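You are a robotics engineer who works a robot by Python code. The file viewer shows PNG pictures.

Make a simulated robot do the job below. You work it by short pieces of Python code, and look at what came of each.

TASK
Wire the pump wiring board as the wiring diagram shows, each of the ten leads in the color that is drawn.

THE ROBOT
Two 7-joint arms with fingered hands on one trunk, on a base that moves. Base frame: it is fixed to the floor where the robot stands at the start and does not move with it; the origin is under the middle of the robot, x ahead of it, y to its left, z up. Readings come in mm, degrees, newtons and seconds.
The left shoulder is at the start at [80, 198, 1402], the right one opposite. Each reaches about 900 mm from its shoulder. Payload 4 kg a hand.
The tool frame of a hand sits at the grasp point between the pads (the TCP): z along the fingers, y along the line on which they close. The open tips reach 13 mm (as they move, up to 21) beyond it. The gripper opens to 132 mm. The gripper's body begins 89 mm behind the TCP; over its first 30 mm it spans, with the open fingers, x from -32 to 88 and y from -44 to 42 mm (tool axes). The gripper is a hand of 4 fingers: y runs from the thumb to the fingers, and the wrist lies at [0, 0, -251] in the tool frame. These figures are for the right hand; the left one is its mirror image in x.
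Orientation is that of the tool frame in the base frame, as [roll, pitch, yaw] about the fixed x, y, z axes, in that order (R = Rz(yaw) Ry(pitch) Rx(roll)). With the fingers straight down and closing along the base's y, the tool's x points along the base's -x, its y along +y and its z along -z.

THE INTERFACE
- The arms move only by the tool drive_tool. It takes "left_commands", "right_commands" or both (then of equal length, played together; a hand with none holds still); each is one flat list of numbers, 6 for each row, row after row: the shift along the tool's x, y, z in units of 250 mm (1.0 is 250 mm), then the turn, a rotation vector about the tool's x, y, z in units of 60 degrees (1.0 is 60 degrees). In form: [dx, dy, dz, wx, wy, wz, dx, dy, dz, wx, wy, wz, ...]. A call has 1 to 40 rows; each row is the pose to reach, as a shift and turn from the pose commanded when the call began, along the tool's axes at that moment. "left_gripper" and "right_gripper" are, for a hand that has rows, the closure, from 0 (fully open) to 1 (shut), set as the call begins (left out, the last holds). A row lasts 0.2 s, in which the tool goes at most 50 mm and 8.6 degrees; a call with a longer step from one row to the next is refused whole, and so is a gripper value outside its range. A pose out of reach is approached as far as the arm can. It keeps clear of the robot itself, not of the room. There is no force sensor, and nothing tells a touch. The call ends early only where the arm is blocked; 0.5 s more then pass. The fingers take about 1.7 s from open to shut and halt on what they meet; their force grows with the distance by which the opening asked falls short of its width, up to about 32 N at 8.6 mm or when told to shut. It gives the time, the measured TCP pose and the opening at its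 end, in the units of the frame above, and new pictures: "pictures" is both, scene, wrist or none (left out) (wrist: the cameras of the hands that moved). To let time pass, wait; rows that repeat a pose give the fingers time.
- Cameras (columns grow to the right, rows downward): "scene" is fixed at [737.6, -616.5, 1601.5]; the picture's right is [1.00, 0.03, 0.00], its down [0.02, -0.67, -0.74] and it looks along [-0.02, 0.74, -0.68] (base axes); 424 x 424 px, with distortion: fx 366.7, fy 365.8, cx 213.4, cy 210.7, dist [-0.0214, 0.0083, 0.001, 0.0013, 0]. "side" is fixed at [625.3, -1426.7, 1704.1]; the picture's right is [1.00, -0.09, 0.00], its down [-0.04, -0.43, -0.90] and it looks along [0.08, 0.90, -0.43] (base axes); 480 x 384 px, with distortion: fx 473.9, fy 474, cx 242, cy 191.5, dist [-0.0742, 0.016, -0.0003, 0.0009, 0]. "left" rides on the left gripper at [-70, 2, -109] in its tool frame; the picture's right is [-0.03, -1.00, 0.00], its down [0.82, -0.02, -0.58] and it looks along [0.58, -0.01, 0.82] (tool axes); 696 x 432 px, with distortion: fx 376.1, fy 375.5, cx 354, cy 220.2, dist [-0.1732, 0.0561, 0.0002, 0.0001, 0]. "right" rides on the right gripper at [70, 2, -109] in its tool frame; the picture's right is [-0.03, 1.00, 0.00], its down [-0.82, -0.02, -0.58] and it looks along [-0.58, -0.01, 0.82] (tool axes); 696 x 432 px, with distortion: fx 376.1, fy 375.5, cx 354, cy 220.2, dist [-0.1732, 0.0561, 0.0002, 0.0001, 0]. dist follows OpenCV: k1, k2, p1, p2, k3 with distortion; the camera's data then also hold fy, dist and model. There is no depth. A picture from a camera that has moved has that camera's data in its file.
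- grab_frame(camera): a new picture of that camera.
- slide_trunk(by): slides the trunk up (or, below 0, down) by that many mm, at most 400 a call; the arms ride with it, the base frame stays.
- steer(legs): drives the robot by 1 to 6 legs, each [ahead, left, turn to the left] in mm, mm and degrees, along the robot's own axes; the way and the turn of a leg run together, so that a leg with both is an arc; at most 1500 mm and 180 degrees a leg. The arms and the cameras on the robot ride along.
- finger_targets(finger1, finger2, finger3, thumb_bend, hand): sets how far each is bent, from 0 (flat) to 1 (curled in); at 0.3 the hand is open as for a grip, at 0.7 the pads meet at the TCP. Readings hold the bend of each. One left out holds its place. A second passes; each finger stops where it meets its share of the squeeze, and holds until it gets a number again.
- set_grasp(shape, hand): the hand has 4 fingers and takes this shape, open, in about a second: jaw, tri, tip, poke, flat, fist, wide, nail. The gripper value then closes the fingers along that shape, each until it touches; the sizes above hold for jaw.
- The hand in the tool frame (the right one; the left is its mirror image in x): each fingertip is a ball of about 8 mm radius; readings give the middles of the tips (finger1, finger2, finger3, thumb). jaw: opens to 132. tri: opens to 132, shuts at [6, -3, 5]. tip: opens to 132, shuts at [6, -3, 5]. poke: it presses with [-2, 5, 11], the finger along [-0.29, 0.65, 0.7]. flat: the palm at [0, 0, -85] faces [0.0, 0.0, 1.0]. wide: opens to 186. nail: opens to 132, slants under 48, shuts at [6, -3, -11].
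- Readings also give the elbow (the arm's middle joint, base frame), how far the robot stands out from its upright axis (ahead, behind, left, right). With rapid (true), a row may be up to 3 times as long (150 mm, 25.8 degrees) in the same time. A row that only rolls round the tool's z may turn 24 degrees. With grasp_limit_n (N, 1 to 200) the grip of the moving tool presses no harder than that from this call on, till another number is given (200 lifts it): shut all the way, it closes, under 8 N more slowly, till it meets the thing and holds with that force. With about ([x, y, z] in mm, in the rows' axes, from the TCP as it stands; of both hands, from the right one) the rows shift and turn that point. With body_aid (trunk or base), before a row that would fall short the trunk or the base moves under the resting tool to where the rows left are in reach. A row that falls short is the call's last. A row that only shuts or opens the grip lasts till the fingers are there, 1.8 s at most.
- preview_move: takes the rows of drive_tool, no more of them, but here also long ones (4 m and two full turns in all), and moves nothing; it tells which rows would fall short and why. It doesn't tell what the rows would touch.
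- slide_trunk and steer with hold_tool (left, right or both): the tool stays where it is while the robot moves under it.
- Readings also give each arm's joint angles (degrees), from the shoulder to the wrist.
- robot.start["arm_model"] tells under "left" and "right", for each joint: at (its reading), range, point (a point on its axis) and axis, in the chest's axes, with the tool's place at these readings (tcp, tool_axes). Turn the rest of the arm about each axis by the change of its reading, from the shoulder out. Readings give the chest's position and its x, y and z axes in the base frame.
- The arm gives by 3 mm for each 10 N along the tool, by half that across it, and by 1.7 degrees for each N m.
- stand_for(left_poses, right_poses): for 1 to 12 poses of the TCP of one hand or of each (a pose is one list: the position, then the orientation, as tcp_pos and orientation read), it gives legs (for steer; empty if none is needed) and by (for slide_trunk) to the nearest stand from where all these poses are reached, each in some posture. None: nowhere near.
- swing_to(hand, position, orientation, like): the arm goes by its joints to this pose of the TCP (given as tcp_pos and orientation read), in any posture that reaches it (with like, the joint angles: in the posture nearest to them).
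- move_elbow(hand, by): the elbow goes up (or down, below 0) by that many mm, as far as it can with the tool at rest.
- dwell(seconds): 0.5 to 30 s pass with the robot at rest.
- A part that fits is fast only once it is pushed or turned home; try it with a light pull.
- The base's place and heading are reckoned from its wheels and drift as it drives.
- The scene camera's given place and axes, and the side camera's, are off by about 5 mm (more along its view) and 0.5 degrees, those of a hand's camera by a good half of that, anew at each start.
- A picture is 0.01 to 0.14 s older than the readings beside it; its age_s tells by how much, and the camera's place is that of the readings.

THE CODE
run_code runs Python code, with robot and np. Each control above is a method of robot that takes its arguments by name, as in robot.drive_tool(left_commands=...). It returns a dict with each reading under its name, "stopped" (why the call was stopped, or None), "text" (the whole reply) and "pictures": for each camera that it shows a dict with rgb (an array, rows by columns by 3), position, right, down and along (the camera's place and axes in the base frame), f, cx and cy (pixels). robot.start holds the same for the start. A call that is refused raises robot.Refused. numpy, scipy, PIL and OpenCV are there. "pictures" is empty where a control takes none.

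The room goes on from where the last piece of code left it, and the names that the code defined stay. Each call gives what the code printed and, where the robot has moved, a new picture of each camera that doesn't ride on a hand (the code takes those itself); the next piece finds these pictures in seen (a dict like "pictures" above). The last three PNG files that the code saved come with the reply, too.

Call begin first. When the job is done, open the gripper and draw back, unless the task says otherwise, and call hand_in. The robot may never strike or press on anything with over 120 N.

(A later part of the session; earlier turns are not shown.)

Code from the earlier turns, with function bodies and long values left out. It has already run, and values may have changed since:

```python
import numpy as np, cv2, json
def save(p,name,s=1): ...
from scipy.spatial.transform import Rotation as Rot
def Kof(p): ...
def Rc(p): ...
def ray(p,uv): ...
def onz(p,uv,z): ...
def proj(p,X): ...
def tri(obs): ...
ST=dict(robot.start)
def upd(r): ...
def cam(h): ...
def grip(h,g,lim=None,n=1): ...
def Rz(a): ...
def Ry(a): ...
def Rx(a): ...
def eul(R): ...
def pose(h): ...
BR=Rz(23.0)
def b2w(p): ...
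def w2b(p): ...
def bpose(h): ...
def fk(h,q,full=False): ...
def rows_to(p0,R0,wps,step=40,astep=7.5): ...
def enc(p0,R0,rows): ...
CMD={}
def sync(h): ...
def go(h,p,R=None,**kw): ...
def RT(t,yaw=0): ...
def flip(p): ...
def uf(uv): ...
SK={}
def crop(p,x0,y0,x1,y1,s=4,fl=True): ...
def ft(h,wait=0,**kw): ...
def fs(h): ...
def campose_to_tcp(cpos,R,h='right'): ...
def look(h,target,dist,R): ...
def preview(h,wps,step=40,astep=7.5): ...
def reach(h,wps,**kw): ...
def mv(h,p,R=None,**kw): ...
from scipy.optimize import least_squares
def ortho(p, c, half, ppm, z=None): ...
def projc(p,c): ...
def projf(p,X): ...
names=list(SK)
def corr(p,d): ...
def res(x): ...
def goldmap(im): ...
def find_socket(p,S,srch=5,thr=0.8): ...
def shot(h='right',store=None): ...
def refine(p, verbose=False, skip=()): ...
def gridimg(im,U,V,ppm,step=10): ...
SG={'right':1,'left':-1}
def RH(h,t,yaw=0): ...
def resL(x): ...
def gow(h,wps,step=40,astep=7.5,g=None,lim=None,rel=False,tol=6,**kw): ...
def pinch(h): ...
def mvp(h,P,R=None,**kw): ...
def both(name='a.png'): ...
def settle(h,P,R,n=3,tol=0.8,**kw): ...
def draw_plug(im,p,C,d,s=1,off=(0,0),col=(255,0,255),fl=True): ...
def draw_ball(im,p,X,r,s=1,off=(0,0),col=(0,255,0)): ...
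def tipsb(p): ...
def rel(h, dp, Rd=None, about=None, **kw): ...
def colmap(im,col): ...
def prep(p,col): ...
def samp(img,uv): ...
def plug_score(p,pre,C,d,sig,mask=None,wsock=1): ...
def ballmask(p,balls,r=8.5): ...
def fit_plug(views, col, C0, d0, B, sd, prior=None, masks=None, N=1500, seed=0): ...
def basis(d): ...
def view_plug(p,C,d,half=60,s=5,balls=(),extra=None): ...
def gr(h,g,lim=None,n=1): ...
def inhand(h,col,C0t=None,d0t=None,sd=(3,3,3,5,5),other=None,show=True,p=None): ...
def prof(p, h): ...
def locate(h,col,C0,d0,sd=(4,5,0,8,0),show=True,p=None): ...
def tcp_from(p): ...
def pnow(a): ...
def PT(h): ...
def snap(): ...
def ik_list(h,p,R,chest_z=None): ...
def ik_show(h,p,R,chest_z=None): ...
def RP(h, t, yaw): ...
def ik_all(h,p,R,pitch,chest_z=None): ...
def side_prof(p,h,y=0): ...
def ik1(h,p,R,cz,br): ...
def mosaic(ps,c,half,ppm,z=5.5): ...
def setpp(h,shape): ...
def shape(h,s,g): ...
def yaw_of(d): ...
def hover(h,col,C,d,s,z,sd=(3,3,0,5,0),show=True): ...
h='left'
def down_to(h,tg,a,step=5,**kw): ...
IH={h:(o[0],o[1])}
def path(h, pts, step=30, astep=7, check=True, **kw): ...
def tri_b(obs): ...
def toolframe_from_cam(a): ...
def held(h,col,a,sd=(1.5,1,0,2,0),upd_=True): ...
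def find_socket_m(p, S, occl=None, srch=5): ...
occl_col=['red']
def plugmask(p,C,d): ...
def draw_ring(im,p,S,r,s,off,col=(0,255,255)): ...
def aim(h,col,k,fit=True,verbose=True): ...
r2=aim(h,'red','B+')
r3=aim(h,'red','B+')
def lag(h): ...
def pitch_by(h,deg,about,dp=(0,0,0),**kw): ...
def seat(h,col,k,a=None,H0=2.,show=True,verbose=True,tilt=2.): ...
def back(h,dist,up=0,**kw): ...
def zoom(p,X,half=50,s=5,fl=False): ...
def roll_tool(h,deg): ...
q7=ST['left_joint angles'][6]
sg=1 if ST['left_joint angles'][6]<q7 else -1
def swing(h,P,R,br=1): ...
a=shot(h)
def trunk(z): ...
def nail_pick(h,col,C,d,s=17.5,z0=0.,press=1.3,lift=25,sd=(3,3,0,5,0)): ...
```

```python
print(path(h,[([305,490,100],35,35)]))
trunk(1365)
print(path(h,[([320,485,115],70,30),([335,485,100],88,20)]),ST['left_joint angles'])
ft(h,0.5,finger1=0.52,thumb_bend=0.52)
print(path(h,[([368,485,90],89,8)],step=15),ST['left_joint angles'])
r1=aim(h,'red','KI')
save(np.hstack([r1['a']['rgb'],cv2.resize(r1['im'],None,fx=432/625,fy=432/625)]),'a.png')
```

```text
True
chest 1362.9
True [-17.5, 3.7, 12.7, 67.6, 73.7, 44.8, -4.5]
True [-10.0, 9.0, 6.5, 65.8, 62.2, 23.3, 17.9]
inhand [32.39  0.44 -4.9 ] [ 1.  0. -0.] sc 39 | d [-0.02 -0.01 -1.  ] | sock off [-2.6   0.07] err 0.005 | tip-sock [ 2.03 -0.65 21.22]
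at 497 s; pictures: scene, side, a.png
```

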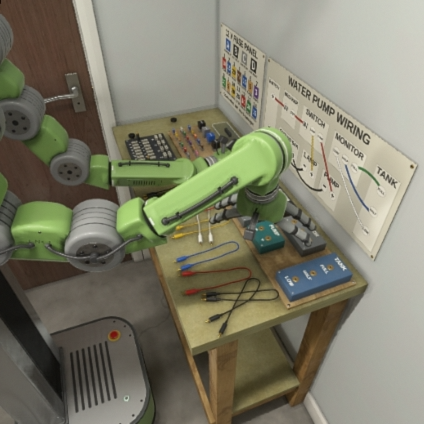

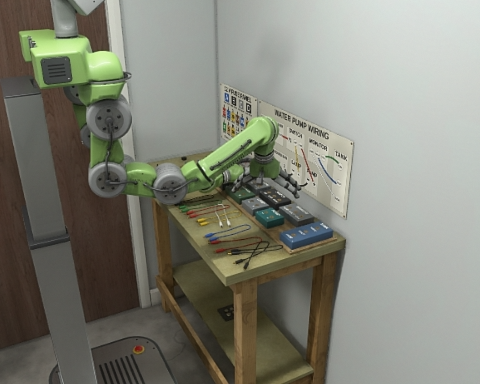

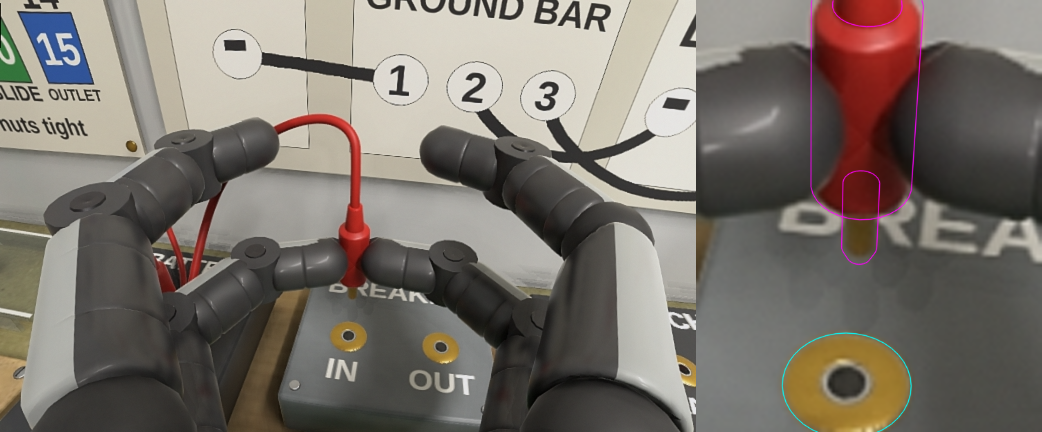

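```python
LB,LR=22.5,32.4
_S=[]
for s_ in np.arange(-21.5,-.5,2.): _S+=[(s_,k*5.5,0,k,0,1) for k in(1,-1)]
for s_ in np.arange(3.5,10.1,1.3): _S+=[(s_,k*2,0,k,0,1.5) for k in(1,-1)]
for s_ in (-27,-29,-31): _S+=[(s_,k*(3.4+(s_+23.5)/9),0,k,0,.7) for k in(1,-1)]
for l in (2.8,3.6,4.4): _S+=[(0,k*l,np.sqrt(5.5**2-l*l),k*l/8,1,1.5) for k in(1,-1)]
for l in (3.9,4.4,4.9): _S+=[(-LB,k*l,-np.sqrt(5.5**2-l*l),k*l/6,-1,1.8) for k in(1,-1)]
_S+=[(-LR,k*2.05,-1.2,k*.6,-1,1.2) for k in(1,-1)]
_S+=[(12,0,0,0,1,4),(11.4,1.2,0,.6,.8,2.5),(11.4,-1.2,0,-.6,.8,2.5)]
_S=np.array(_S)
_I=np.array([(s_,l,0) for s_ in np.arange(-21,-1,3.8) for l in(-3.5,0,3.5)]+[(s_,l,1) for s_ in (7,8,9,10.5) for l in (-1,1)])
def draw_plug(im,p,C,d,s=1,off=(0,0),col=(255,0,255),fl=True):
    C=np.array(C,float);d=np.array(d,float)/np.linalg.norm(d)
    e1=np.cross(d,[0.1,0.2,1] if abs(d[2])<.9 else [1,0,0]);e1/=np.linalg.norm(e1);e2=np.cross(d,e1);an=np.linspace(0,2*np.pi,32)
    def circ(sx,r): return C+d*sx+r*(np.outer(np.cos(an),e1)+np.outer(np.sin(an),e2))
    for parts in ([(0,5.5),(-LB,5.5)],[(0,2),(10,2),(11.4,1.4),(12,.1)],[(-23.5,3.4),(-LR,2.4)]):
        uv=projf(p,b2w(np.vstack([circ(*q) for q in parts])))
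        if fl: uv=np.array([695,431])-uv
        uv=(uv-off+.5)*s-.5
        cv2.polylines(im,[cv2.convexHull((uv*16).astype(np.int32))],True,col,1,cv2.LINE_AA,4)
ZP={'left':-4.9,'right':-4.9}
def held(h,col,a,sd=(2,1,0.5,2,3),upd_=True):
    pp,RR=toolframe_from_cam(a); Ct,dt=IH[h]; tb=pp+a['tips']@RR.T
    B=np.vstack([RR.T,RR[:,1],np.cross(RR[:,1],RR@dt)])
    def prior(C,d):
        c=(C-pp)@RR; e=d@RR; zp=c[:,2]+e[:,2]*(-18*SG[h]-c[:,0])/e[:,0]
        return (zp-ZP[h])**2/(2*0.25**2)+(np.degrees(e[:,2])/4)**2/2
    C,d,s=fit_plug([a],col,pp+RR@Ct,RR@dt,B,sd,prior=prior,masks=[ballmask(a,tb,8.2)],N=700)
    Ct2,dt2=RR.T@(C-pp),RR.T@d
    if upd_: IH[h]=(Ct2,dt2)
    return C,d,s,Ct2,dt2
ims=[]
for a in (r2['a'],r3['a'],r1['a']):
    IH[h]=(np.array([34.,0,-4.9]),np.array([1.,0,0]))
    C,d,s,Ct,dt=held(h,'red',a); print(Ct,np.degrees(dt[1:]),s,'tip',Ct+12*dt)
    im=crop(a,315,190,395,320,6,False); draw_plug(im,a,C,d,6,(315,190),fl=False); ims.append(im)
save(np.hstack(ims),'a.png')
```

```text
[33.74  0.09 -5.53] [-0.67 -2.3 ] 46.885251060087 tip [45.73 -0.05 -6.01]
[33.66  0.09 -5.58] [-0.49 -2.54] 47.24018307328501 tip [45.65 -0.01 -6.11]
[32.34  0.41 -4.67] [0.1  0.81] 51.4864480856822 tip [44.34  0.44 -4.5 ]
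at 497 s; pictures: a.png
```

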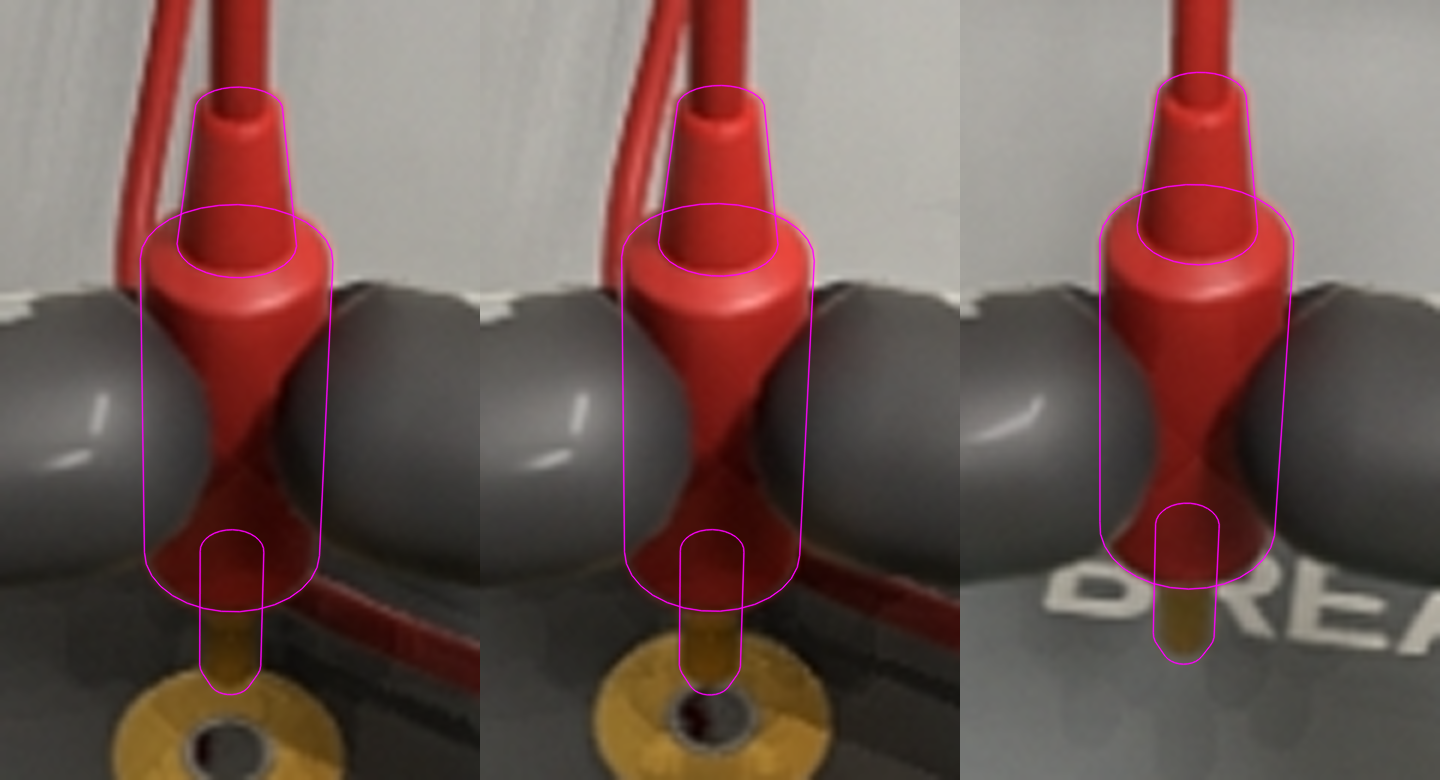

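```python
FILLED={'B+'}
def refine(p,verbose=False,skip=(),sp=1.5,sa=0.12):
    ob=[(k,find_socket(p,SK[k],5,0.9)) for k in names if k not in skip and k not in FILLED]; ob=[(k,r[0]) for k,r in ob if r]
    if not ob:
        q=dict(p); q['nsock']=0; return q
    W=b2w(np.array([SK[k] for k,_ in ob])); U=np.array([u for _,u in ob])
    f=lambda d: np.r_[((projf(corr(p,d),W)-U)/0.15).ravel(),d/[sp,sp,sp,sa,sa,sa]]
    s=least_squares(f,np.zeros(6),loss='soft_l1'); q=corr(p,s.x); q['nsock']=len(ob)
    if verbose: print('refine',[k for k,_ in ob],'shift',BR.T@(q['position']-p['position']),s.x[3:],'res %.2f'%(np.abs(s.fun[:-6]).max()*.15))
    return q
refine(r1['a'],True)
rel(h,r1['S']+[0,0,12]-r1['tip'],step=8)
r2=aim(h,'red','KI'); _=refine(r2['a'],True)
rel(h,r2['S']+[0,0,6]-r2['tip'],step=8)
r3=aim(h,'red','KI'); _=refine(r3['a'],True)
```

```text
refine ['KI', 'KO'] shift [ 1.28 -0.2   1.74] [ 0.02 -0.01 -0.05] res 0.05
inhand [32.28  0.41 -4.68] [1.   0.   0.01] sc 50 | d [-0. -0. -1.] | sock off [-1.96  0.96] err 0.005 | tip-sock [-0.53 -0.73 12.75]
refine ['KI', 'KO'] shift [ 1.05 -1.02  1.08] [ 0.02  0.01 -0.05] res 0.04
inhand [32.3   0.41 -4.75] [1.   0.   0.01] sc 51 | d [-0.01 -0.   -1.  ] | sock off [-2.49  0.28] err 0.006 | tip-sock [-0.36 -0.57  6.84]
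refine ['KI', 'KO'] shift [ 1.47 -0.35  1.18] [ 0.02 -0.01 -0.13] res 0.10
at 498 s; pictures: scene, side
```

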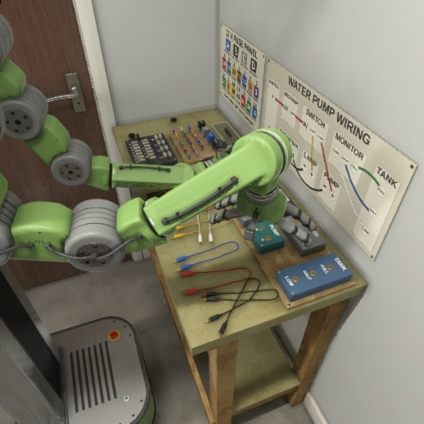

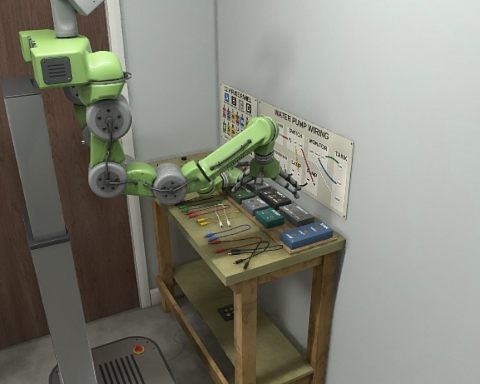

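```python
BIAS={'left':np.array([1.3,-0.4,1.3]),'right':np.array([0.,0,1.0])}
def shotb(h,skip=(),learn=True):
    a=shot(h); q=refine(a,skip=skip); sh=BIAS[h]
    if q['nsock']>=2:
        sh=BR.T@(q['position']-a['position'])
        if learn: BIAS[h]=0.6*BIAS[h]+0.4*sh
    a=dict(a); a['position']=a['position']+BR@sh; a['raw']=dict(a['raw']); a['raw']['position']=a['raw']['position']+BR@sh; a['sh']=sh; a['nsock']=q['nsock']
    return a
def aim(h,col,k,fit=True,verbose=True,skip=()):
    a=shotb(h,skip); occl_col[0]=col
    if fit: C,d,s,Ct,dt=held(h,col,a)
    else:
        pp,RR=toolframe_from_cam(a); Ct,dt=IH[h]; C,d,s=pp+RR@Ct,RR@dt,0
    S,err=find_socket_m(a,SK[k],plugmask(a,C,d)); tip=C+12*d
    if S is None or err>0.12: print('socket not seen well',err); S=SK[k].copy()
    if verbose: print('Ct',Ct,'tilt',np.degrees(d[:2]),'sc %.0f'%s,'| n',a['nsock'],a['sh'],'off',(S-SK[k])[:2],'err %.3f'%err,'| tip-sock',tip-S)
    x0,y0,s_=310,215,4
    im=crop(a,x0,y0,x0+90,y0+130,s_,False); raw=im.copy(); draw_plug(im,a,C,d,s_,(x0,y0),fl=False); draw_ring(im,a,S,8,s_,(x0,y0))
    return dict(a=a,C=C,d=d,tip=tip,S=S,im=im,err=err,raw=raw,s=s)
def centre(h,col,k,hts=(8,3),tol=0.45):
    r=aim(h,col,k); rs=[r]
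    # make the plug upright
    rv=np.cross(r['d'],[0,0,-1.])
    if np.degrees(np.linalg.norm(rv))>0.8:
        rel(h,[0,0,0],Rot.from_rotvec(rv).as_matrix(),about=IH[h][0]+12*IH[h][1]); r=aim(h,col,k)
    for z in hts:
        rel(h,r['S']+[0,0,z]-r['tip'],step=8); r=aim(h,col,k)
    rs.append(r); return r
def push_in(h,col,k,r,depth=8):
    e=r['tip']-r['S']; rel(h,[-e[0],-e[1],0],step=3)
    rel(h,[0,0,-e[2]-1.5],step=2); r1=aim(h,col,k,fit=False,verbose=False,skip=(k,))
    rel(h,[0,0,-(depth-1.5)],step=1.5,tol=10); L=lag(h)[0]; r2=aim(h,col,k,fit=False,verbose=False,skip=(k,))
    print('lag',L,'tip-sock',r1['tip']-r1['S'],r2['tip']-r2['S'])
    save(np.hstack([r['im'],r1['raw'],r2['raw']]),'push.png'); return L
r=centre(h,'red','KI',hts=(3,))
L=push_in(h,'red','KI',r)
```

```text
Ct [32.3   0.41 -4.76] tilt [-0.56 -0.25] sc 50 | n 2 [ 1.47 -0.35  1.18] off [-0.04  0.04] err 0.007 | tip-sock [-1.35 -0.69  8.02]
Ct [32.32  0.41 -4.75] tilt [-0.5  -0.19] sc 51 | n 1 [ 1.37 -0.38  1.25] off [1.15 0.68] err 0.028 | tip-sock [-0.13  0.2   3.31]
lag [ 1.77 -0.38 -1.03] tip-sock [ 0.2   0.79 -1.29] [-0.79  0.75 -7.62]
at 502 s; pictures: scene, side, push.png
```

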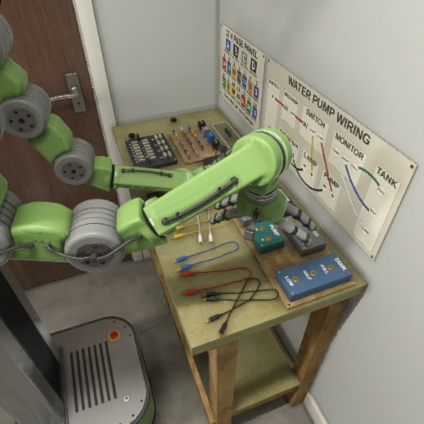

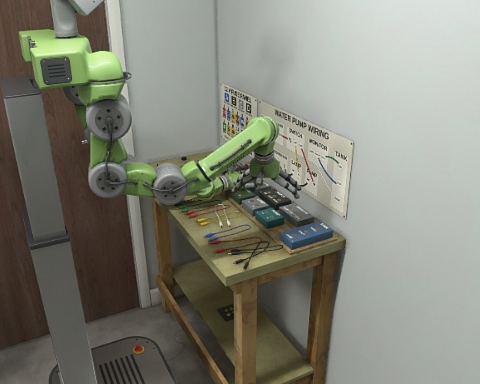

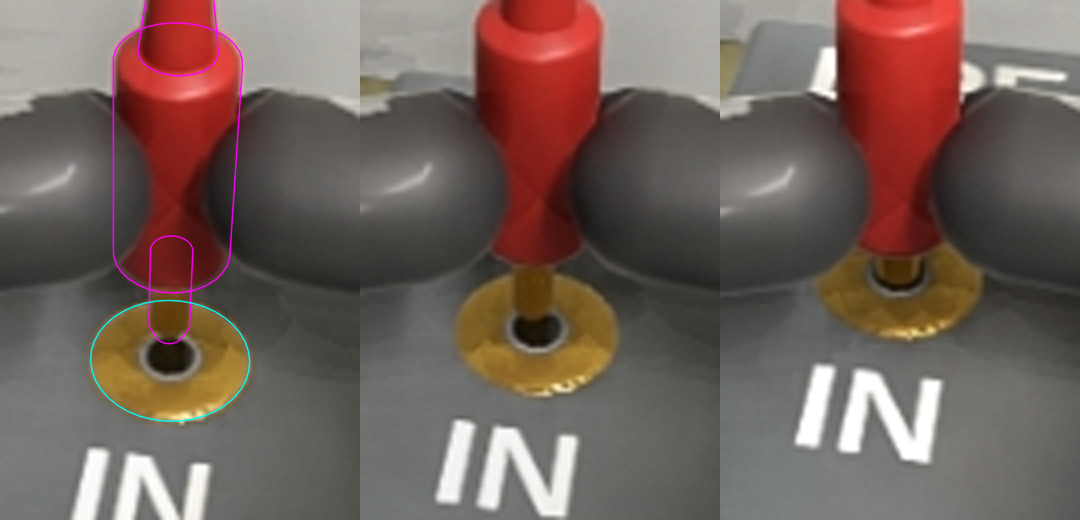

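```python
fs(h)
gr(h,1.0,lim=15); upd(robot.dwell(seconds=1.0)); fs(h)
pitch_by(h,-1.0,np.array([36.,0,-4.9]))
q0=seat(h,'red','KI',H0=7,show=False)
rel(h,[0,0,-4],step=1.5,tol=10); print(lag(h))
q=seat(h,'red','KI',H0=5,show=False)
save(np.hstack([q0['raw'],q['raw'],q['im']]),'a.png')
```

```text
[0.56, 0.74, 0.73, 0.42] [[-18.5, 32.5, 1.6], [17.7, 10.4, -11.6], [18.2, -10.6, -10.7], [-19.2, -27.1, -2.1]] 44.4
[0.74, 0.73, 0.73, 0.84] [[-17.5, 9.7, -10.8], [18.0, 10.2, -10.9], [18.1, -11.3, -9.5], [-18.7, -4.9, -10.5]] 0.2
KI gap 8.6 d [-0.01 -0.03 -1.  ] sock off [-0.38 -0.39] err 0.017 sc 48 in tool [26.62 -1.04 -5.79]
(array([ 0.82, -0.51,  2.67]), array([-0.09, -0.63,  0.  ]))
KI gap 8.0 d [-0.03 -0.03 -1.  ] sock off [-1.54  1.67] err 0.020 sc 47 in tool [25.98 -0.98 -7.14]
at 506 s; pictures: scene, side, a.png
```

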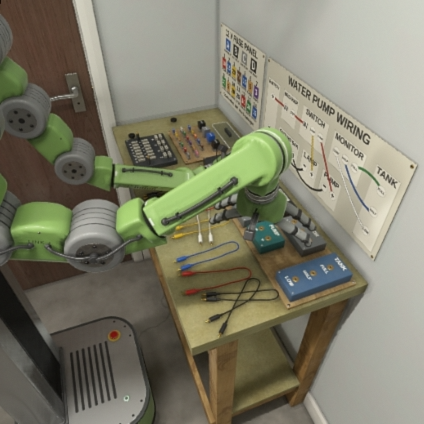

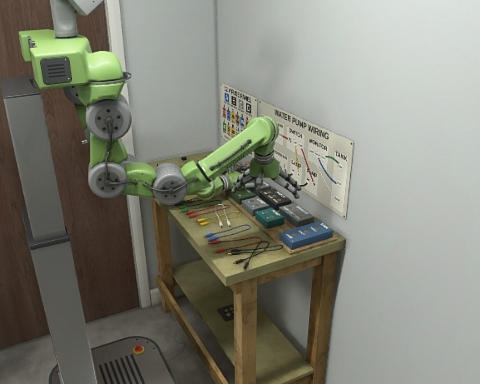

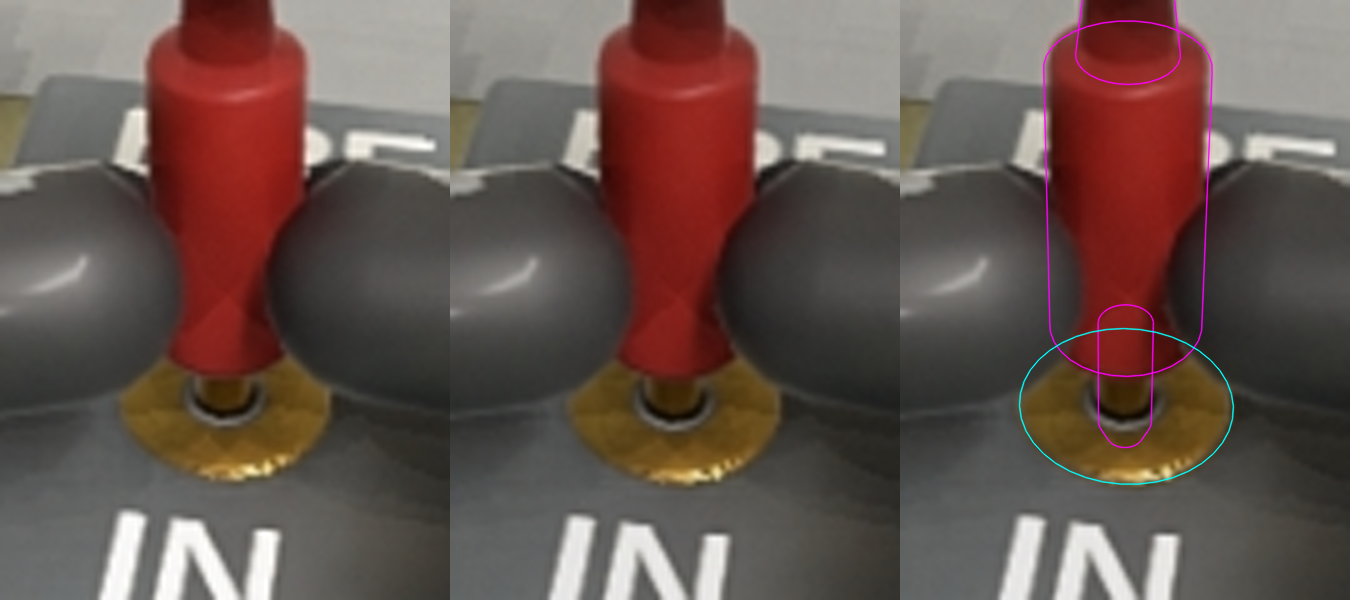

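```python
rel(h,[0,0,-2.5],step=1.5,tol=10); print(lag(h))
q0=seat(h,'red','KI',H0=7,show=False)
rel(h,[0,0,lag(h)[0][2]-0.5],step=2,tol=10)
gr(h,0.85,lim=200); upd(robot.dwell(seconds=0.5))
q1=seat(h,'red','KI',H0=6,show=False)
rel(h,q1['R']@(q1['Ct']-np.array([18+33.5,0,-11.])),step=6)
q2=seat(h,'red','KI',H0=6,show=False)
gr(h,1.0,lim=20); upd(robot.dwell(seconds=0.7)); fs(h); print(lag(h))
q3=seat(h,'red','KI',H0=5,show=False)
save(np.hstack([r['raw'][:,50:400] for r in (q0,q1,q2,q3)]),'a.png')
```

```text
(array([ 2.04, -0.71,  4.47]), array([-0.12, -0.64,  0.  ]))
KI gap 8.8 d [-0.01 -0.03 -1.  ] sock off [-2.03  0.21] err 0.049 sc 47 in tool [25.07 -1.12 -6.26]
KI gap 8.0 d [-0.01 -0.03 -1.  ] sock off [-1.23  1.29] err 0.008 sc 52 in tool [24.23 -1.66 -6.02]
KI gap 7.5 d [-0.04 -0.07 -1.  ] sock off [-0.91  0.39] err 0.005 sc 50 in tool [51.56  0.35 -9.97]
[0.75, 0.75, 0.76, 0.84] [[-18.0, 5.8, -9.0], [17.2, 7.5, -11.7], [18.5, -7.1, -12.2], [-19.5, -5.6, -10.0]] 0.0
(array([ 0.42, -0.26,  0.16]), array([ 0.04, -0.3 , -0.1 ]))
KI gap 6.0 d [ 0.04 -0.02 -1.  ] sock off [-1.27  0.35] err 0.007 sc 43 in tool [ 53.63  -0.16 -11.19]
at 515 s; pictures: scene, side, a.png
```

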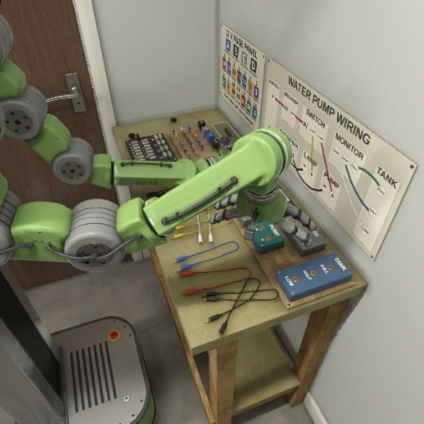

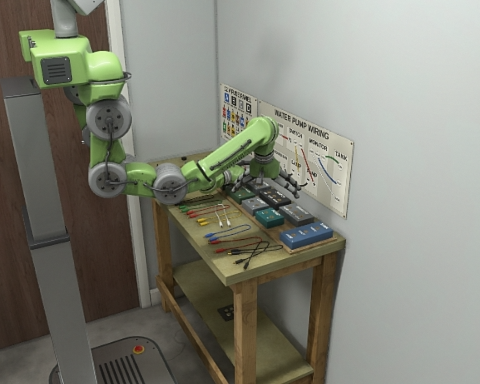

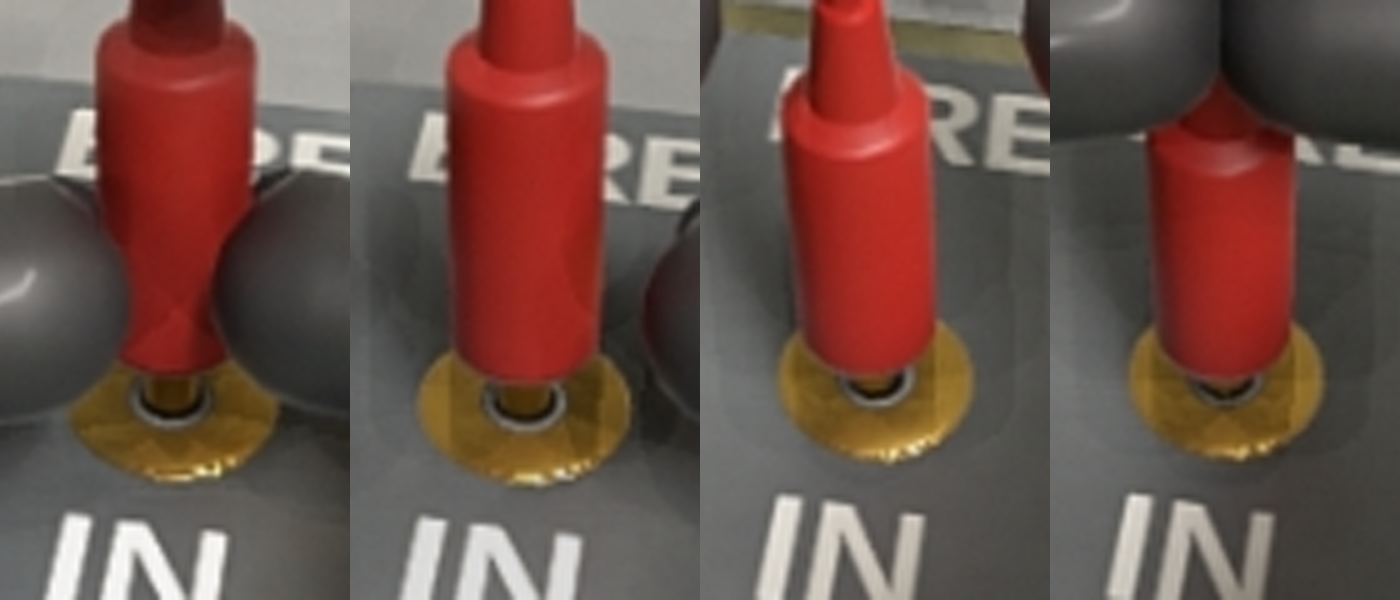

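```python
qs=[]
for i in range(6):
    rel(h,[0,0,-2],step=1,tol=12); L=lag(h)[0]; q=seat(h,'red','KI',H0=max(1.5,5-i),show=False,verbose=False); qs.append(q); print('lag',L,'gap %.1f'%q['gap'],q['Ct'],np.degrees(q['d'][:2]))
fs(h)
save(np.hstack([r['raw'][50:520,105:345] for r in qs]),'a.png')
```

```text
lag [ 0.08 -0.11  1.84] gap 6.0 [ 53.31  -0.3  -11.04] [ 2.91 -1.43]
lag [ 1.79 -0.21  2.14] gap 1.3 [ 55.89  -0.2  -12.24] [-3.65 -2.54]
lag [ 2.11 -0.54  2.92] gap 1.5 [ 56.02   0.48 -11.32] [-1.82 -1.04]
lag [ 1.8  -1.28  5.02] gap 0.9 [ 55.04   0.37 -12.87] [-2.8  -1.53]
lag [ 2.73 -0.78  5.78] gap 1.2 [ 54.65   0.32 -13.31] [-2.78 -1.87]
lag [ 2.69 -1.33  6.2 ] gap 1.0 [ 54.68   0.52 -13.04] [-2.28 -1.39]
[0.75, 0.75, 0.76, 0.84] [[-18.2, 4.4, -9.0], [17.2, 7.5, -11.7], [18.5, -7.1, -12.2], [-19.5, -5.6, -10.0]] 0.0
at 519 s; pictures: scene, side, a.png
```

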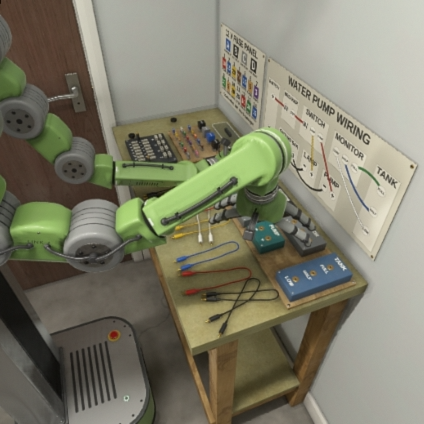

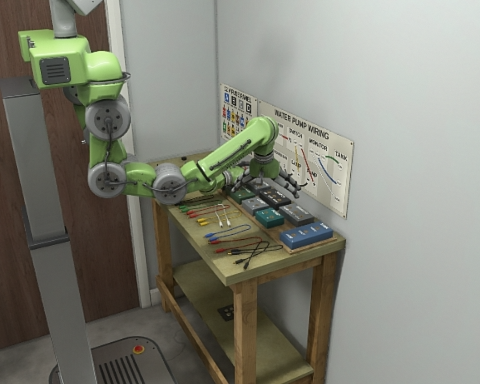

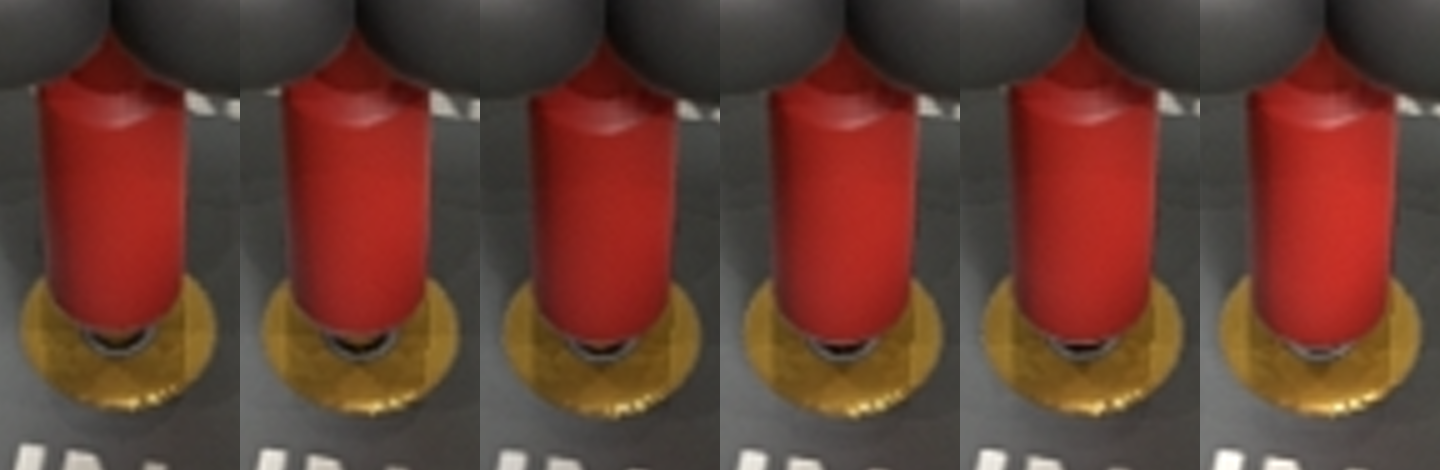

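```python
def rimgap(h,col,k,a=None):
    a=a or shotb(h,skip=(k,),learn=False); S=SK[k]; cp=w2b(a['position']); e=cp[:2]-S[:2]; el=np.arctan2(cp[2]-S[2],np.linalg.norm(e)); e=np.r_[e/np.linalg.norm(e),0]; n=np.cross([0,0,1],e)
    ppm=12; T,N=np.meshgrid(np.arange(-10,13,1/ppm),np.arange(-11,11,1/ppm),indexing='ij')
    uv=projf(a,b2w(S+T[...,None]*e+N[...,None]*n)).astype(np.float32); im=cv2.remap(a['rgb'],uv[...,0],uv[...,1],cv2.INTER_CUBIC)
    c=im.shape[1]//2; g=goldmap(im)*(1-colmap(im,col)) if col=='red' else goldmap(im)
    rows=g[int(12*ppm):int(16*ppm)]; cx=int(round((rows.sum(0)*np.arange(im.shape[1])).sum()/max(rows.sum(),1)))
    pr=im[:,cx-8:cx+9].astype(float).mean(1); gp=goldmap(pr[None])[0]; t=T[:,0]
    lab=cv2.cvtColor((pr[None]/255).astype(np.float32),cv2.COLOR_RGB2Lab)[0]
    io=np.where((gp>0.5)&(t>4))[0]; io=io.max() if len(io) else int(18*ppm)
    # plug edge: last row that still looks like the plug body
    body=lab[max(0,io-int(12.5*ppm)):io-int(10.5*ppm)].mean(0); ring=lab[io-int(2.2*ppm):io-int(1.0*ppm)].mean(0); w=np.array([.3,1,1])
    db=np.linalg.norm((lab-body)*w,axis=1); thr=0.45*np.linalg.norm((ring-body)*w)
    i=max(0,io-int(11*ppm))
    while i<io and db[i]<thr: i+=1
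    D=(io-i)/ppm; H=(D-2.8)*np.tan(el)
    im=im.copy(); cv2.line(im,(0,io),(40,io),(0,255,255),1); cv2.line(im,(0,i),(40,i),(255,0,255),1); cv2.putText(im,'%s H %.1f'%(k,H),(5,18),0,.55,(255,255,255),2,cv2.LINE_AA)
    return H,im
ims=[rimgap(h,'red','KI')[1]]
for dp in ([-1.5,0.6,0],[-1.5,0,0],[-1.5,0,0],[-1,0,-2],[-1,0,-2]):
    rel(h,dp,step=0.75,tol=14); H,im=rimgap(h,'red','KI'); ims.append(im); print(dp,lag(h),'H %.1f'%H)
save(np.hstack(ims),'a.png',0.9)
```

```text
[-1.5, 0.6, 0] (array([ 0.59, -0.82,  4.62]), array([-0.01, -0.51, -0.1 ])) H 1.7
[-1.5, 0, 0] (array([ 1.37, -1.5 ,  5.12]), array([-0.02, -0.51, -0.1 ])) H 0.5
[-1.5, 0, 0] (array([ 3.31, -1.6 ,  3.8 ]), array([-0.01, -0.61,  0.1 ])) H 0.5
[-1, 0, -2] (array([ 4.33, -1.36,  5.48]), array([-0.03, -0.72,  0.  ])) H 0.5
[-1, 0, -2] (array([ 4.1 , -0.49,  8.06]), array([-0.05, -0.83, -0.1 ])) H 0.5
at 523 s; pictures: scene, side, a.png
```

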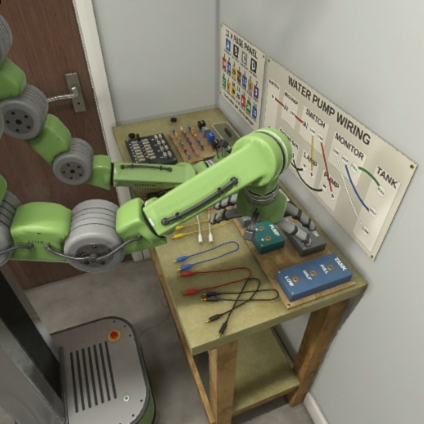

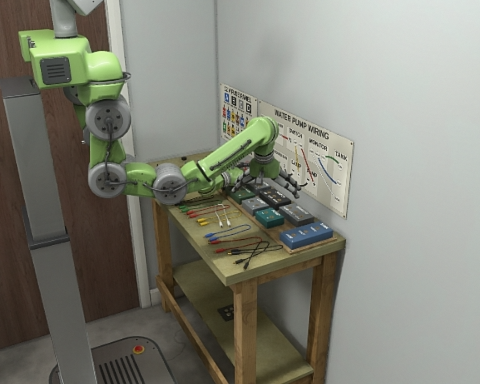

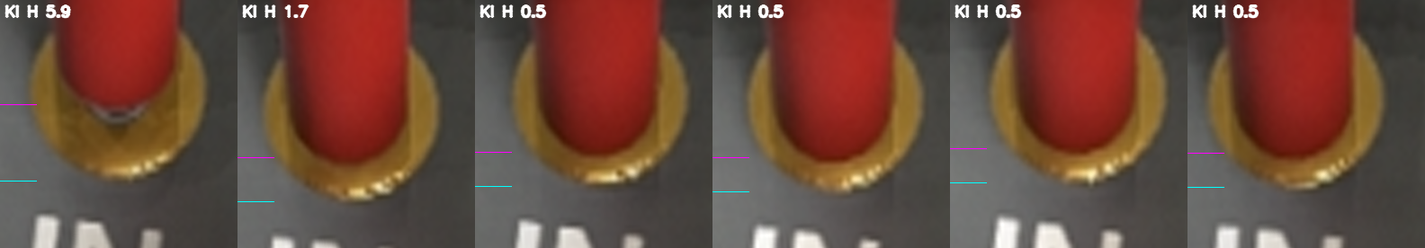

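```python
FILLED.add('KI')
def unload(h):
    L=lag(h)[0]; rel(h,L*[0.8,0,1],step=3,tol=15)
def fwd(h):
    z=(BR.T@CMD[h][1])[:,2].copy(); z[2]=0; return z/np.linalg.norm(z)
def armdir(h):
    p,R=bpose(h); sh=w2b(np.array(ST['chest position'])+np.array(ST['chest axes']).T@[79,-198*SG[h],0]); e=p-sh; e[2]=0; return e/np.linalg.norm(e)
def neck_press(h,col,k,gap0,total=None,release=True):
    # hand level and open, near the plug; closes round the neck and presses down and a little back
    pp,RR=toolframe_from_cam(shotb(h,skip=(k,),learn=False)); C=SK[k]+[0,0,gap0]
    tgt=np.array([-(18+33.5)*SG[h],0,-10.5]); Ct=RR.T@(C-pp); dv=RR@(Ct-tgt)
    if dv[2]>0: rel(h,[0,0,dv[2]],step=8); dv[2]=0
    rel(h,dv,step=8)
    a=shotb(h,skip=(k,),learn=False); pp,RR=toolframe_from_cam(a); occl_col[0]=col
    S,err=find_socket_m(a,SK[k],plugmask(a,C,np.array([0,0,-1.])))
    if S is not None and err<0.06: C=S+[0,0,gap0]
    dv=RR@(RR.T@(C-pp)-tgt)
    if np.linalg.norm(dv)>0.6: rel(h,dv,step=3)
    gr(h,1.0,lim=25); upd(robot.dwell(seconds=0.5))
    H,im=rimgap(h,col,k); ims=[im]; e=armdir(h); log=['%.1f'%H]; good=0
    rel(h,[0,0,-2],step=1,tol=14)
    for i in range(8):
        L=lag(h)[0]; dz=-2. if L[2]<6 else -0.5; du=-1.0 if L@e<0.55*L[2]+1 else 0.5
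        side=np.cross([0,0,1],e)*(0.7 if i%2 else -0.7)*(0.5 if i==0 else 1)
        rel(h,e*du+side+[0,0,dz],step=1,tol=14); H,im=rimgap(h,col,k); ims.append(im); L=lag(h)[0]; log.append('%.1f(%.0f,%.0f)'%(H,L@e,L[2]))
        good=good+1 if H<1.0 else 0
        if good>=2 and L[2]>3.5: break
    print('press',k,' '.join(log))
    unload(h)
    if release: gr(h,0.82,lim=200); upd(robot.dwell(seconds=0.5))
    H,im=rimgap(h,col,k); ims.append(im); print('after release H %.1f'%H)
    save(np.hstack(ims[:1]+ims[1:][-4:]),'press.png',0.9); return H
unload(h); gr(h,0.82,lim=200); upd(robot.dwell(seconds=0.5))
H,im=rimgap(h,'red','KI'); print(H)
back(h,45,10,step=8)
a=shot(h); save(a['rgb'],'a.png')
```

```text
0.4641964727627043
at 528 s; pictures: scene, side, a.png
```

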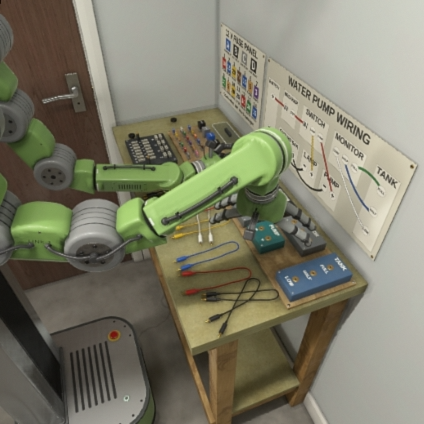

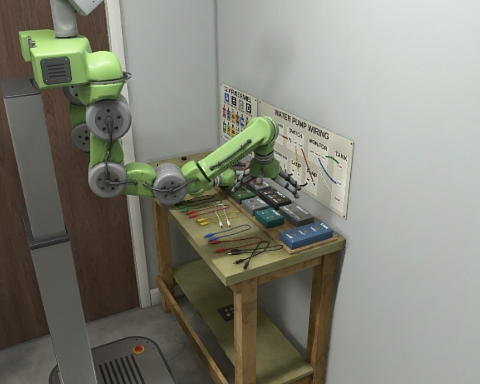

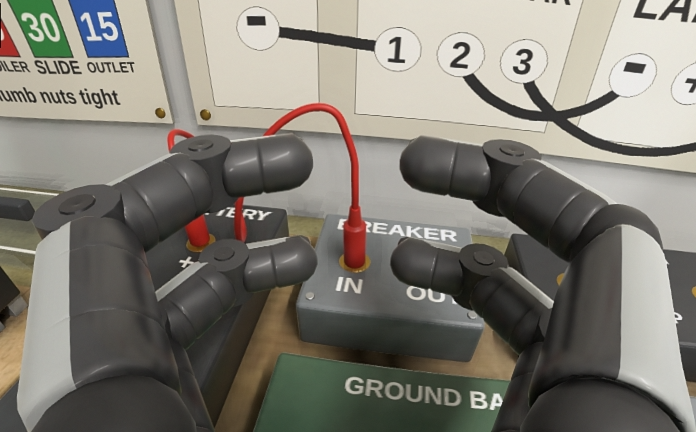

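```python
print(path(h,[([325,525,90],89,10),([335,566,84],89,8)],step=15),ST['left_joint angles'])
H,im=rimgap(h,'red','B+'); print(H)
a=shot(h); save(np.hstack([a['rgb'],cv2.resize(im,(413,432))]),'a.png')
```

```text
True [1.9, 4.5, 0.0, 78.4, 45.7, 10.5, 39.9]
3.395124146271443
at 529 s; pictures: scene, side, a.png
```

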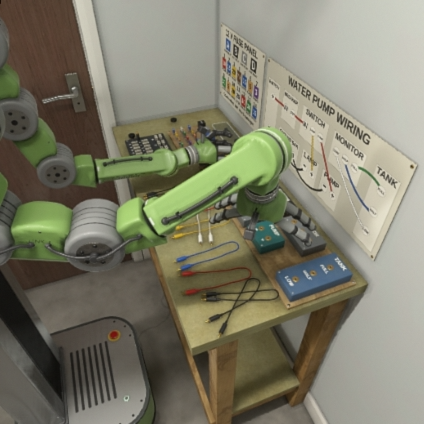

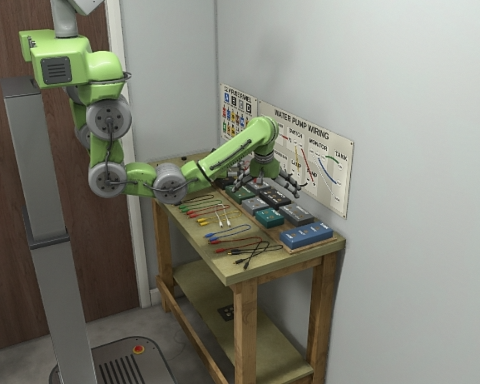

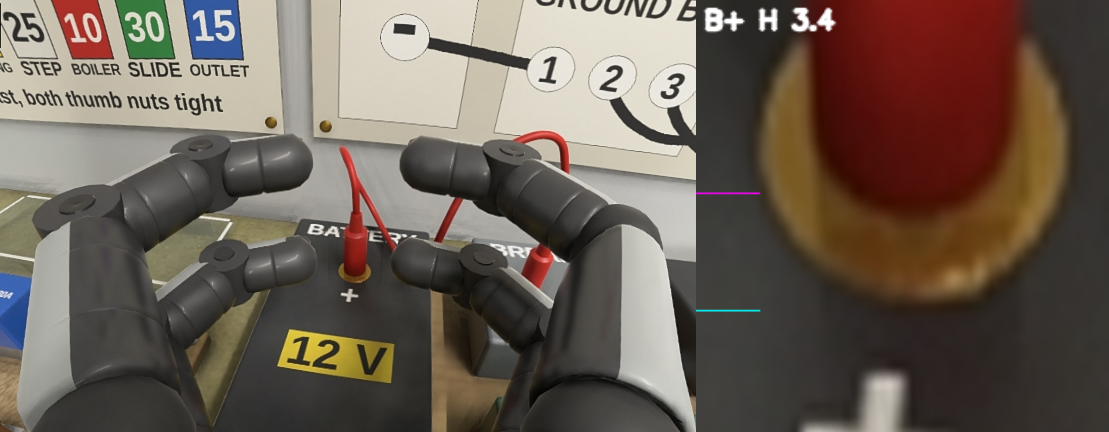

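```python
def rimgap(h,col,k,a=None):
    a=a or shotb(h,skip=(k,),learn=False); S=SK[k]; cp=w2b(a['position']); e=cp[:2]-S[:2]; el=np.arctan2(cp[2]-S[2],np.linalg.norm(e)); e=np.r_[e/np.linalg.norm(e),0]; n=np.cross([0,0,1],e)
    ppm=12; T,N=np.meshgrid(np.arange(-10,14,1/ppm),np.arange(-11,11,1/ppm),indexing='ij')
    uv=projf(a,b2w(S+T[...,None]*e+N[...,None]*n)).astype(np.float32); im=cv2.remap(a['rgb'],uv[...,0],uv[...,1],cv2.INTER_CUBIC)
    g=goldmap(im)*(1-colmap(im,col)) if col=='red' else goldmap(im)
    rows=g[int(12*ppm):int(16*ppm)]; cx=int(np.clip(round((rows.sum(0)*np.arange(im.shape[1])).sum()/max(rows.sum(),1)),20,240))
    pr=im[:,cx-10:cx+11].astype(float).mean(1); gp=goldmap(pr[None])[0]; t=T[:,0]
    lab=cv2.cvtColor((pr[None]/255).astype(np.float32),cv2.COLOR_RGB2Lab)[0]*[.5,1,1]
    def cross(i,w0=0.7,w1=1.7):
        for _ in range(2):
            i=int(np.clip(i,w1*ppm+1,len(lab)-w1*ppm-2)); A=lab[i-int(w1*ppm):i-int(w0*ppm)].mean(0); B=lab[i+int(w0*ppm):i+int(w1*ppm)].mean(0)
            f=(lab[i-ppm:i+ppm]-A)@(B-A)/((B-A)@(B-A)+1e-6); i=i-ppm+int((f<0.5).sum())
        return i
    io=np.where((gp>0.5)&(t>4))[0]; io=cross(io.max() if len(io) else int(18*ppm))
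    body=lab[max(0,io-int(12.5*ppm)):max(2,io-int(10.5*ppm))].mean(0); ring=lab[io-int(2.2*ppm):io-int(1.0*ppm)].mean(0)
    db=np.linalg.norm(lab-body,axis=1); thr=0.5*np.linalg.norm(ring-body); i=max(0,io-int(11*ppm))
    while i<io-2*ppm and db[i]<thr: i+=1
    i=cross(i); D=(io-i)/ppm; H=(D-2.6)*np.tan(el)
    im=im.copy(); cv2.line(im,(0,io),(40,io),(0,255,255),1); cv2.line(im,(0,i),(40,i),(255,0,255),1); cv2.putText(im,'%s H %.1f'%(k,H),(5,18),0,.55,(255,255,255),2,cv2.LINE_AA)
    return H,im
print(rimgap(h,'red','B+')[0])
neck_press(h,'red','B+',2.0)
```

```text
2.197809833818228
press B+ 4.2 2.3(2,5) 3.2(3,6) 2.8(4,5) 3.2(4,8) 2.4(4,7) 2.7(4,8) 2.6(5,9) 2.5(4,10)
after release H 1.3
at 543 s; pictures: scene, side, press.png
```

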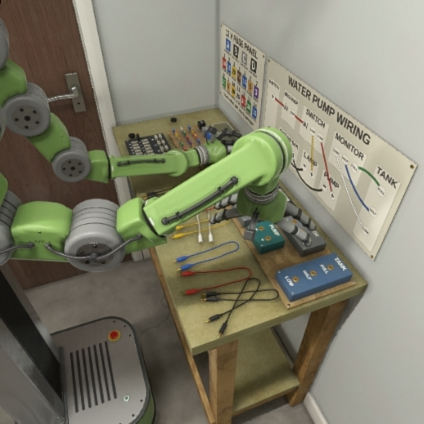

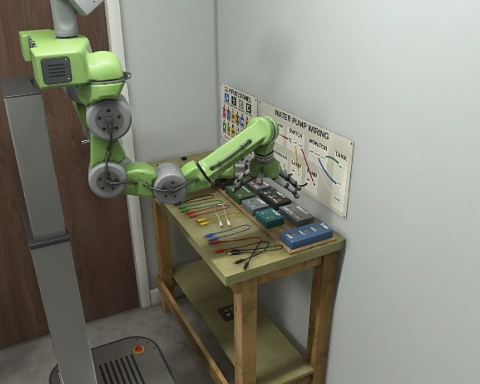

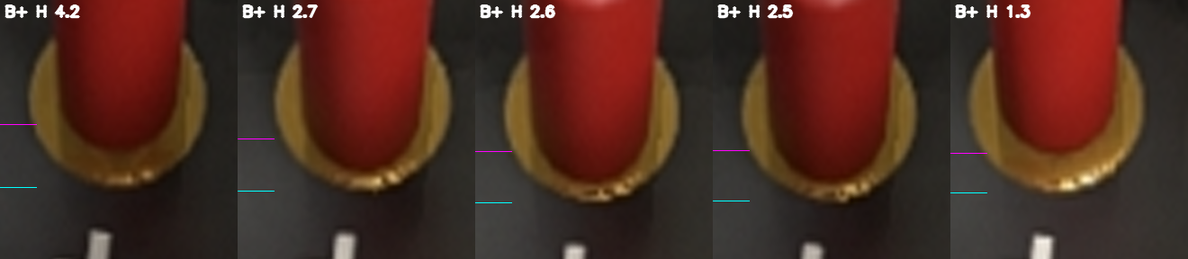

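```python
def rimgap(h,col,k,a=None):
    a=a or shotb(h,skip=(k,),learn=False); S=SK[k]; cp=w2b(a['position']); e=cp[:2]-S[:2]; el=np.arctan2(cp[2]-S[2],np.linalg.norm(e)); e=np.r_[e/np.linalg.norm(e),0]; n=np.cross([0,0,1],e)
    ppm=12; T,N=np.meshgrid(np.arange(-10,14,1/ppm),np.arange(-11,11,1/ppm),indexing='ij')
    uv=projf(a,b2w(S+T[...,None]*e+N[...,None]*n)).astype(np.float32); im=cv2.remap(a['rgb'],uv[...,0],uv[...,1],cv2.INTER_CUBIC)
    g=goldmap(im)*(1-colmap(im,col)) if col=='red' else goldmap(im)
    rows=g[int(12*ppm):int(16*ppm)]; cx=int(np.clip(round((rows.sum(0)*np.arange(im.shape[1])).sum()/max(rows.sum(),1)),20,240))
    pr=im[:,cx-10:cx+11].astype(float).mean(1); gp=goldmap(pr[None])[0]; t=T[:,0]
    ch=pr/(pr.sum(1)[:,None]+15)
    if col=='yellow': ch=np.c_[ch,pr.sum(1)/2500]
    def cross(f_,i,w0=0.7,w1=1.6):
        for _ in range(2):
            i=int(np.clip(i,w1*ppm+1,len(f_)-w1*ppm-2)); A=f_[i-int(w1*ppm):i-int(w0*ppm)].mean(0); B=f_[i+int(w0*ppm):i+int(w1*ppm)].mean(0)
            f=(f_[i-ppm:i+ppm]-A)@(B-A)/((B-A)@(B-A)+1e-9); i=i-ppm+int((f<0.5).sum())
        return i
    io=np.where((gp>0.5)&(t>4))[0]; io=cross(pr,io.max() if len(io) else int(18*ppm))
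    body=ch[max(0,io-int(11*ppm)):max(2,io-int(9.5*ppm))].mean(0); ring=ch[io-int(1.6*ppm):io-int(0.7*ppm)].mean(0)
    db=np.linalg.norm(ch-body,axis=1); thr=0.55*np.linalg.norm(ring-body); i=max(0,io-int(9.5*ppm))
    while i<io-ppm and db[i]<thr: i+=1
    i=cross(pr if col in('red','blue','green','black') and False else ch,i); D=(io-i)/ppm; H=(D-2.6)*np.tan(el)
    im=im.copy(); cv2.line(im,(0,io),(40,io),(0,255,255),1); cv2.line(im,(0,i),(40,i),(255,0,255),1); cv2.putText(im,'%s H %.1f'%(k,H),(5,18),0,.55,(255,255,255),2,cv2.LINE_AA)
    return H,im
def neck_press(h,col,k,gap0,release=True,maxlag=5.5,n=8):
    pp,RR=toolframe_from_cam(shotb(h,skip=(k,),learn=False)); C=SK[k]+[0,0,gap0]
    tgt=np.array([-(18+34.5)*SG[h],0,-10.5]); Ct=RR.T@(C-pp); dv=RR@(Ct-tgt)
    if dv[2]>0: rel(h,[0,0,dv[2]],step=8); dv[2]=0
    rel(h,dv,step=8)
    a=shotb(h,skip=(k,),learn=False); pp,RR=toolframe_from_cam(a); occl_col[0]=col
    S,err=find_socket_m(a,SK[k],plugmask(a,C,np.array([0,0,-1.])))
    if S is not None and err<0.06: C=S+[0,0,gap0]
    dv=RR@(RR.T@(C-pp)-tgt)
    if np.linalg.norm(dv)>0.6: rel(h,dv,step=3)
    gr(h,1.0,lim=25); upd(robot.dwell(seconds=0.5))
    H,im=rimgap(h,col,k); ims=[im]; e=armdir(h); log=['%.1f'%H]; good=0
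    rel(h,[0,0,-1.5],step=1,tol=14); uc=0
    for i in range(n):
        L=lag(h)[0]; dz=-2. if L[2]<maxlag-1.5 else (-1 if L[2]<maxlag else 0)
        un=-0.55*np.clip(L[2]+1,0,8)+(0.8 if i%2 else -0.8)
        side=np.cross([0,0,1],e)*[.7,-1.4,0,1.4][i%4] if i else np.cross([0,0,1],e)*.7
        if i and i%4==0: side=side*0
        rel(h,e*(un-uc)+side+[0,0,dz],step=1,tol=14); uc=un; H,im=rimgap(h,col,k); ims.append(im); L=lag(h)[0]; log.append('%.1f(%.0f,%.0f)'%(H,L@e,L[2]))
        good=good+1 if H<0.9 else 0
        if good>=2 and L[2]>3.5: break
    print('press',k,' '.join(log))
    unload(h)
    if release: gr(h,0.82,lim=200); upd(robot.dwell(seconds=0.5))
    H,im=rimgap(h,col,k); ims.append(im); print('after release H %.1f'%H)
    save(np.hstack(ims[:1]+ims[1:][-4:]),'press.png',0.8); return H
print(rimgap(h,'red','B+')[0])
back(h,45,10,step=8)
print(path(h,[([290,520,130],80,30),([200,440,150],40,35)]),ST['left_joint angles'])
mv('right',[150,60,170],RH('right',10,20))
trunk(1385)
print(path(h,[([110,400,110],0,0)]),ST['left_joint angles'])
a=shot(h); save(a['rgb'],'a.png')
```

```text
1.0835024325656428
True [-25.2, -13.9, 54.1, 75.7, 108.0, 113.6, -75.3]
chest 1383.3
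True [-17.2, -14.7, 64.4, 58.8, 126.8, 138.5, -125.0]
at 551 s; pictures: scene, side, a.png
```

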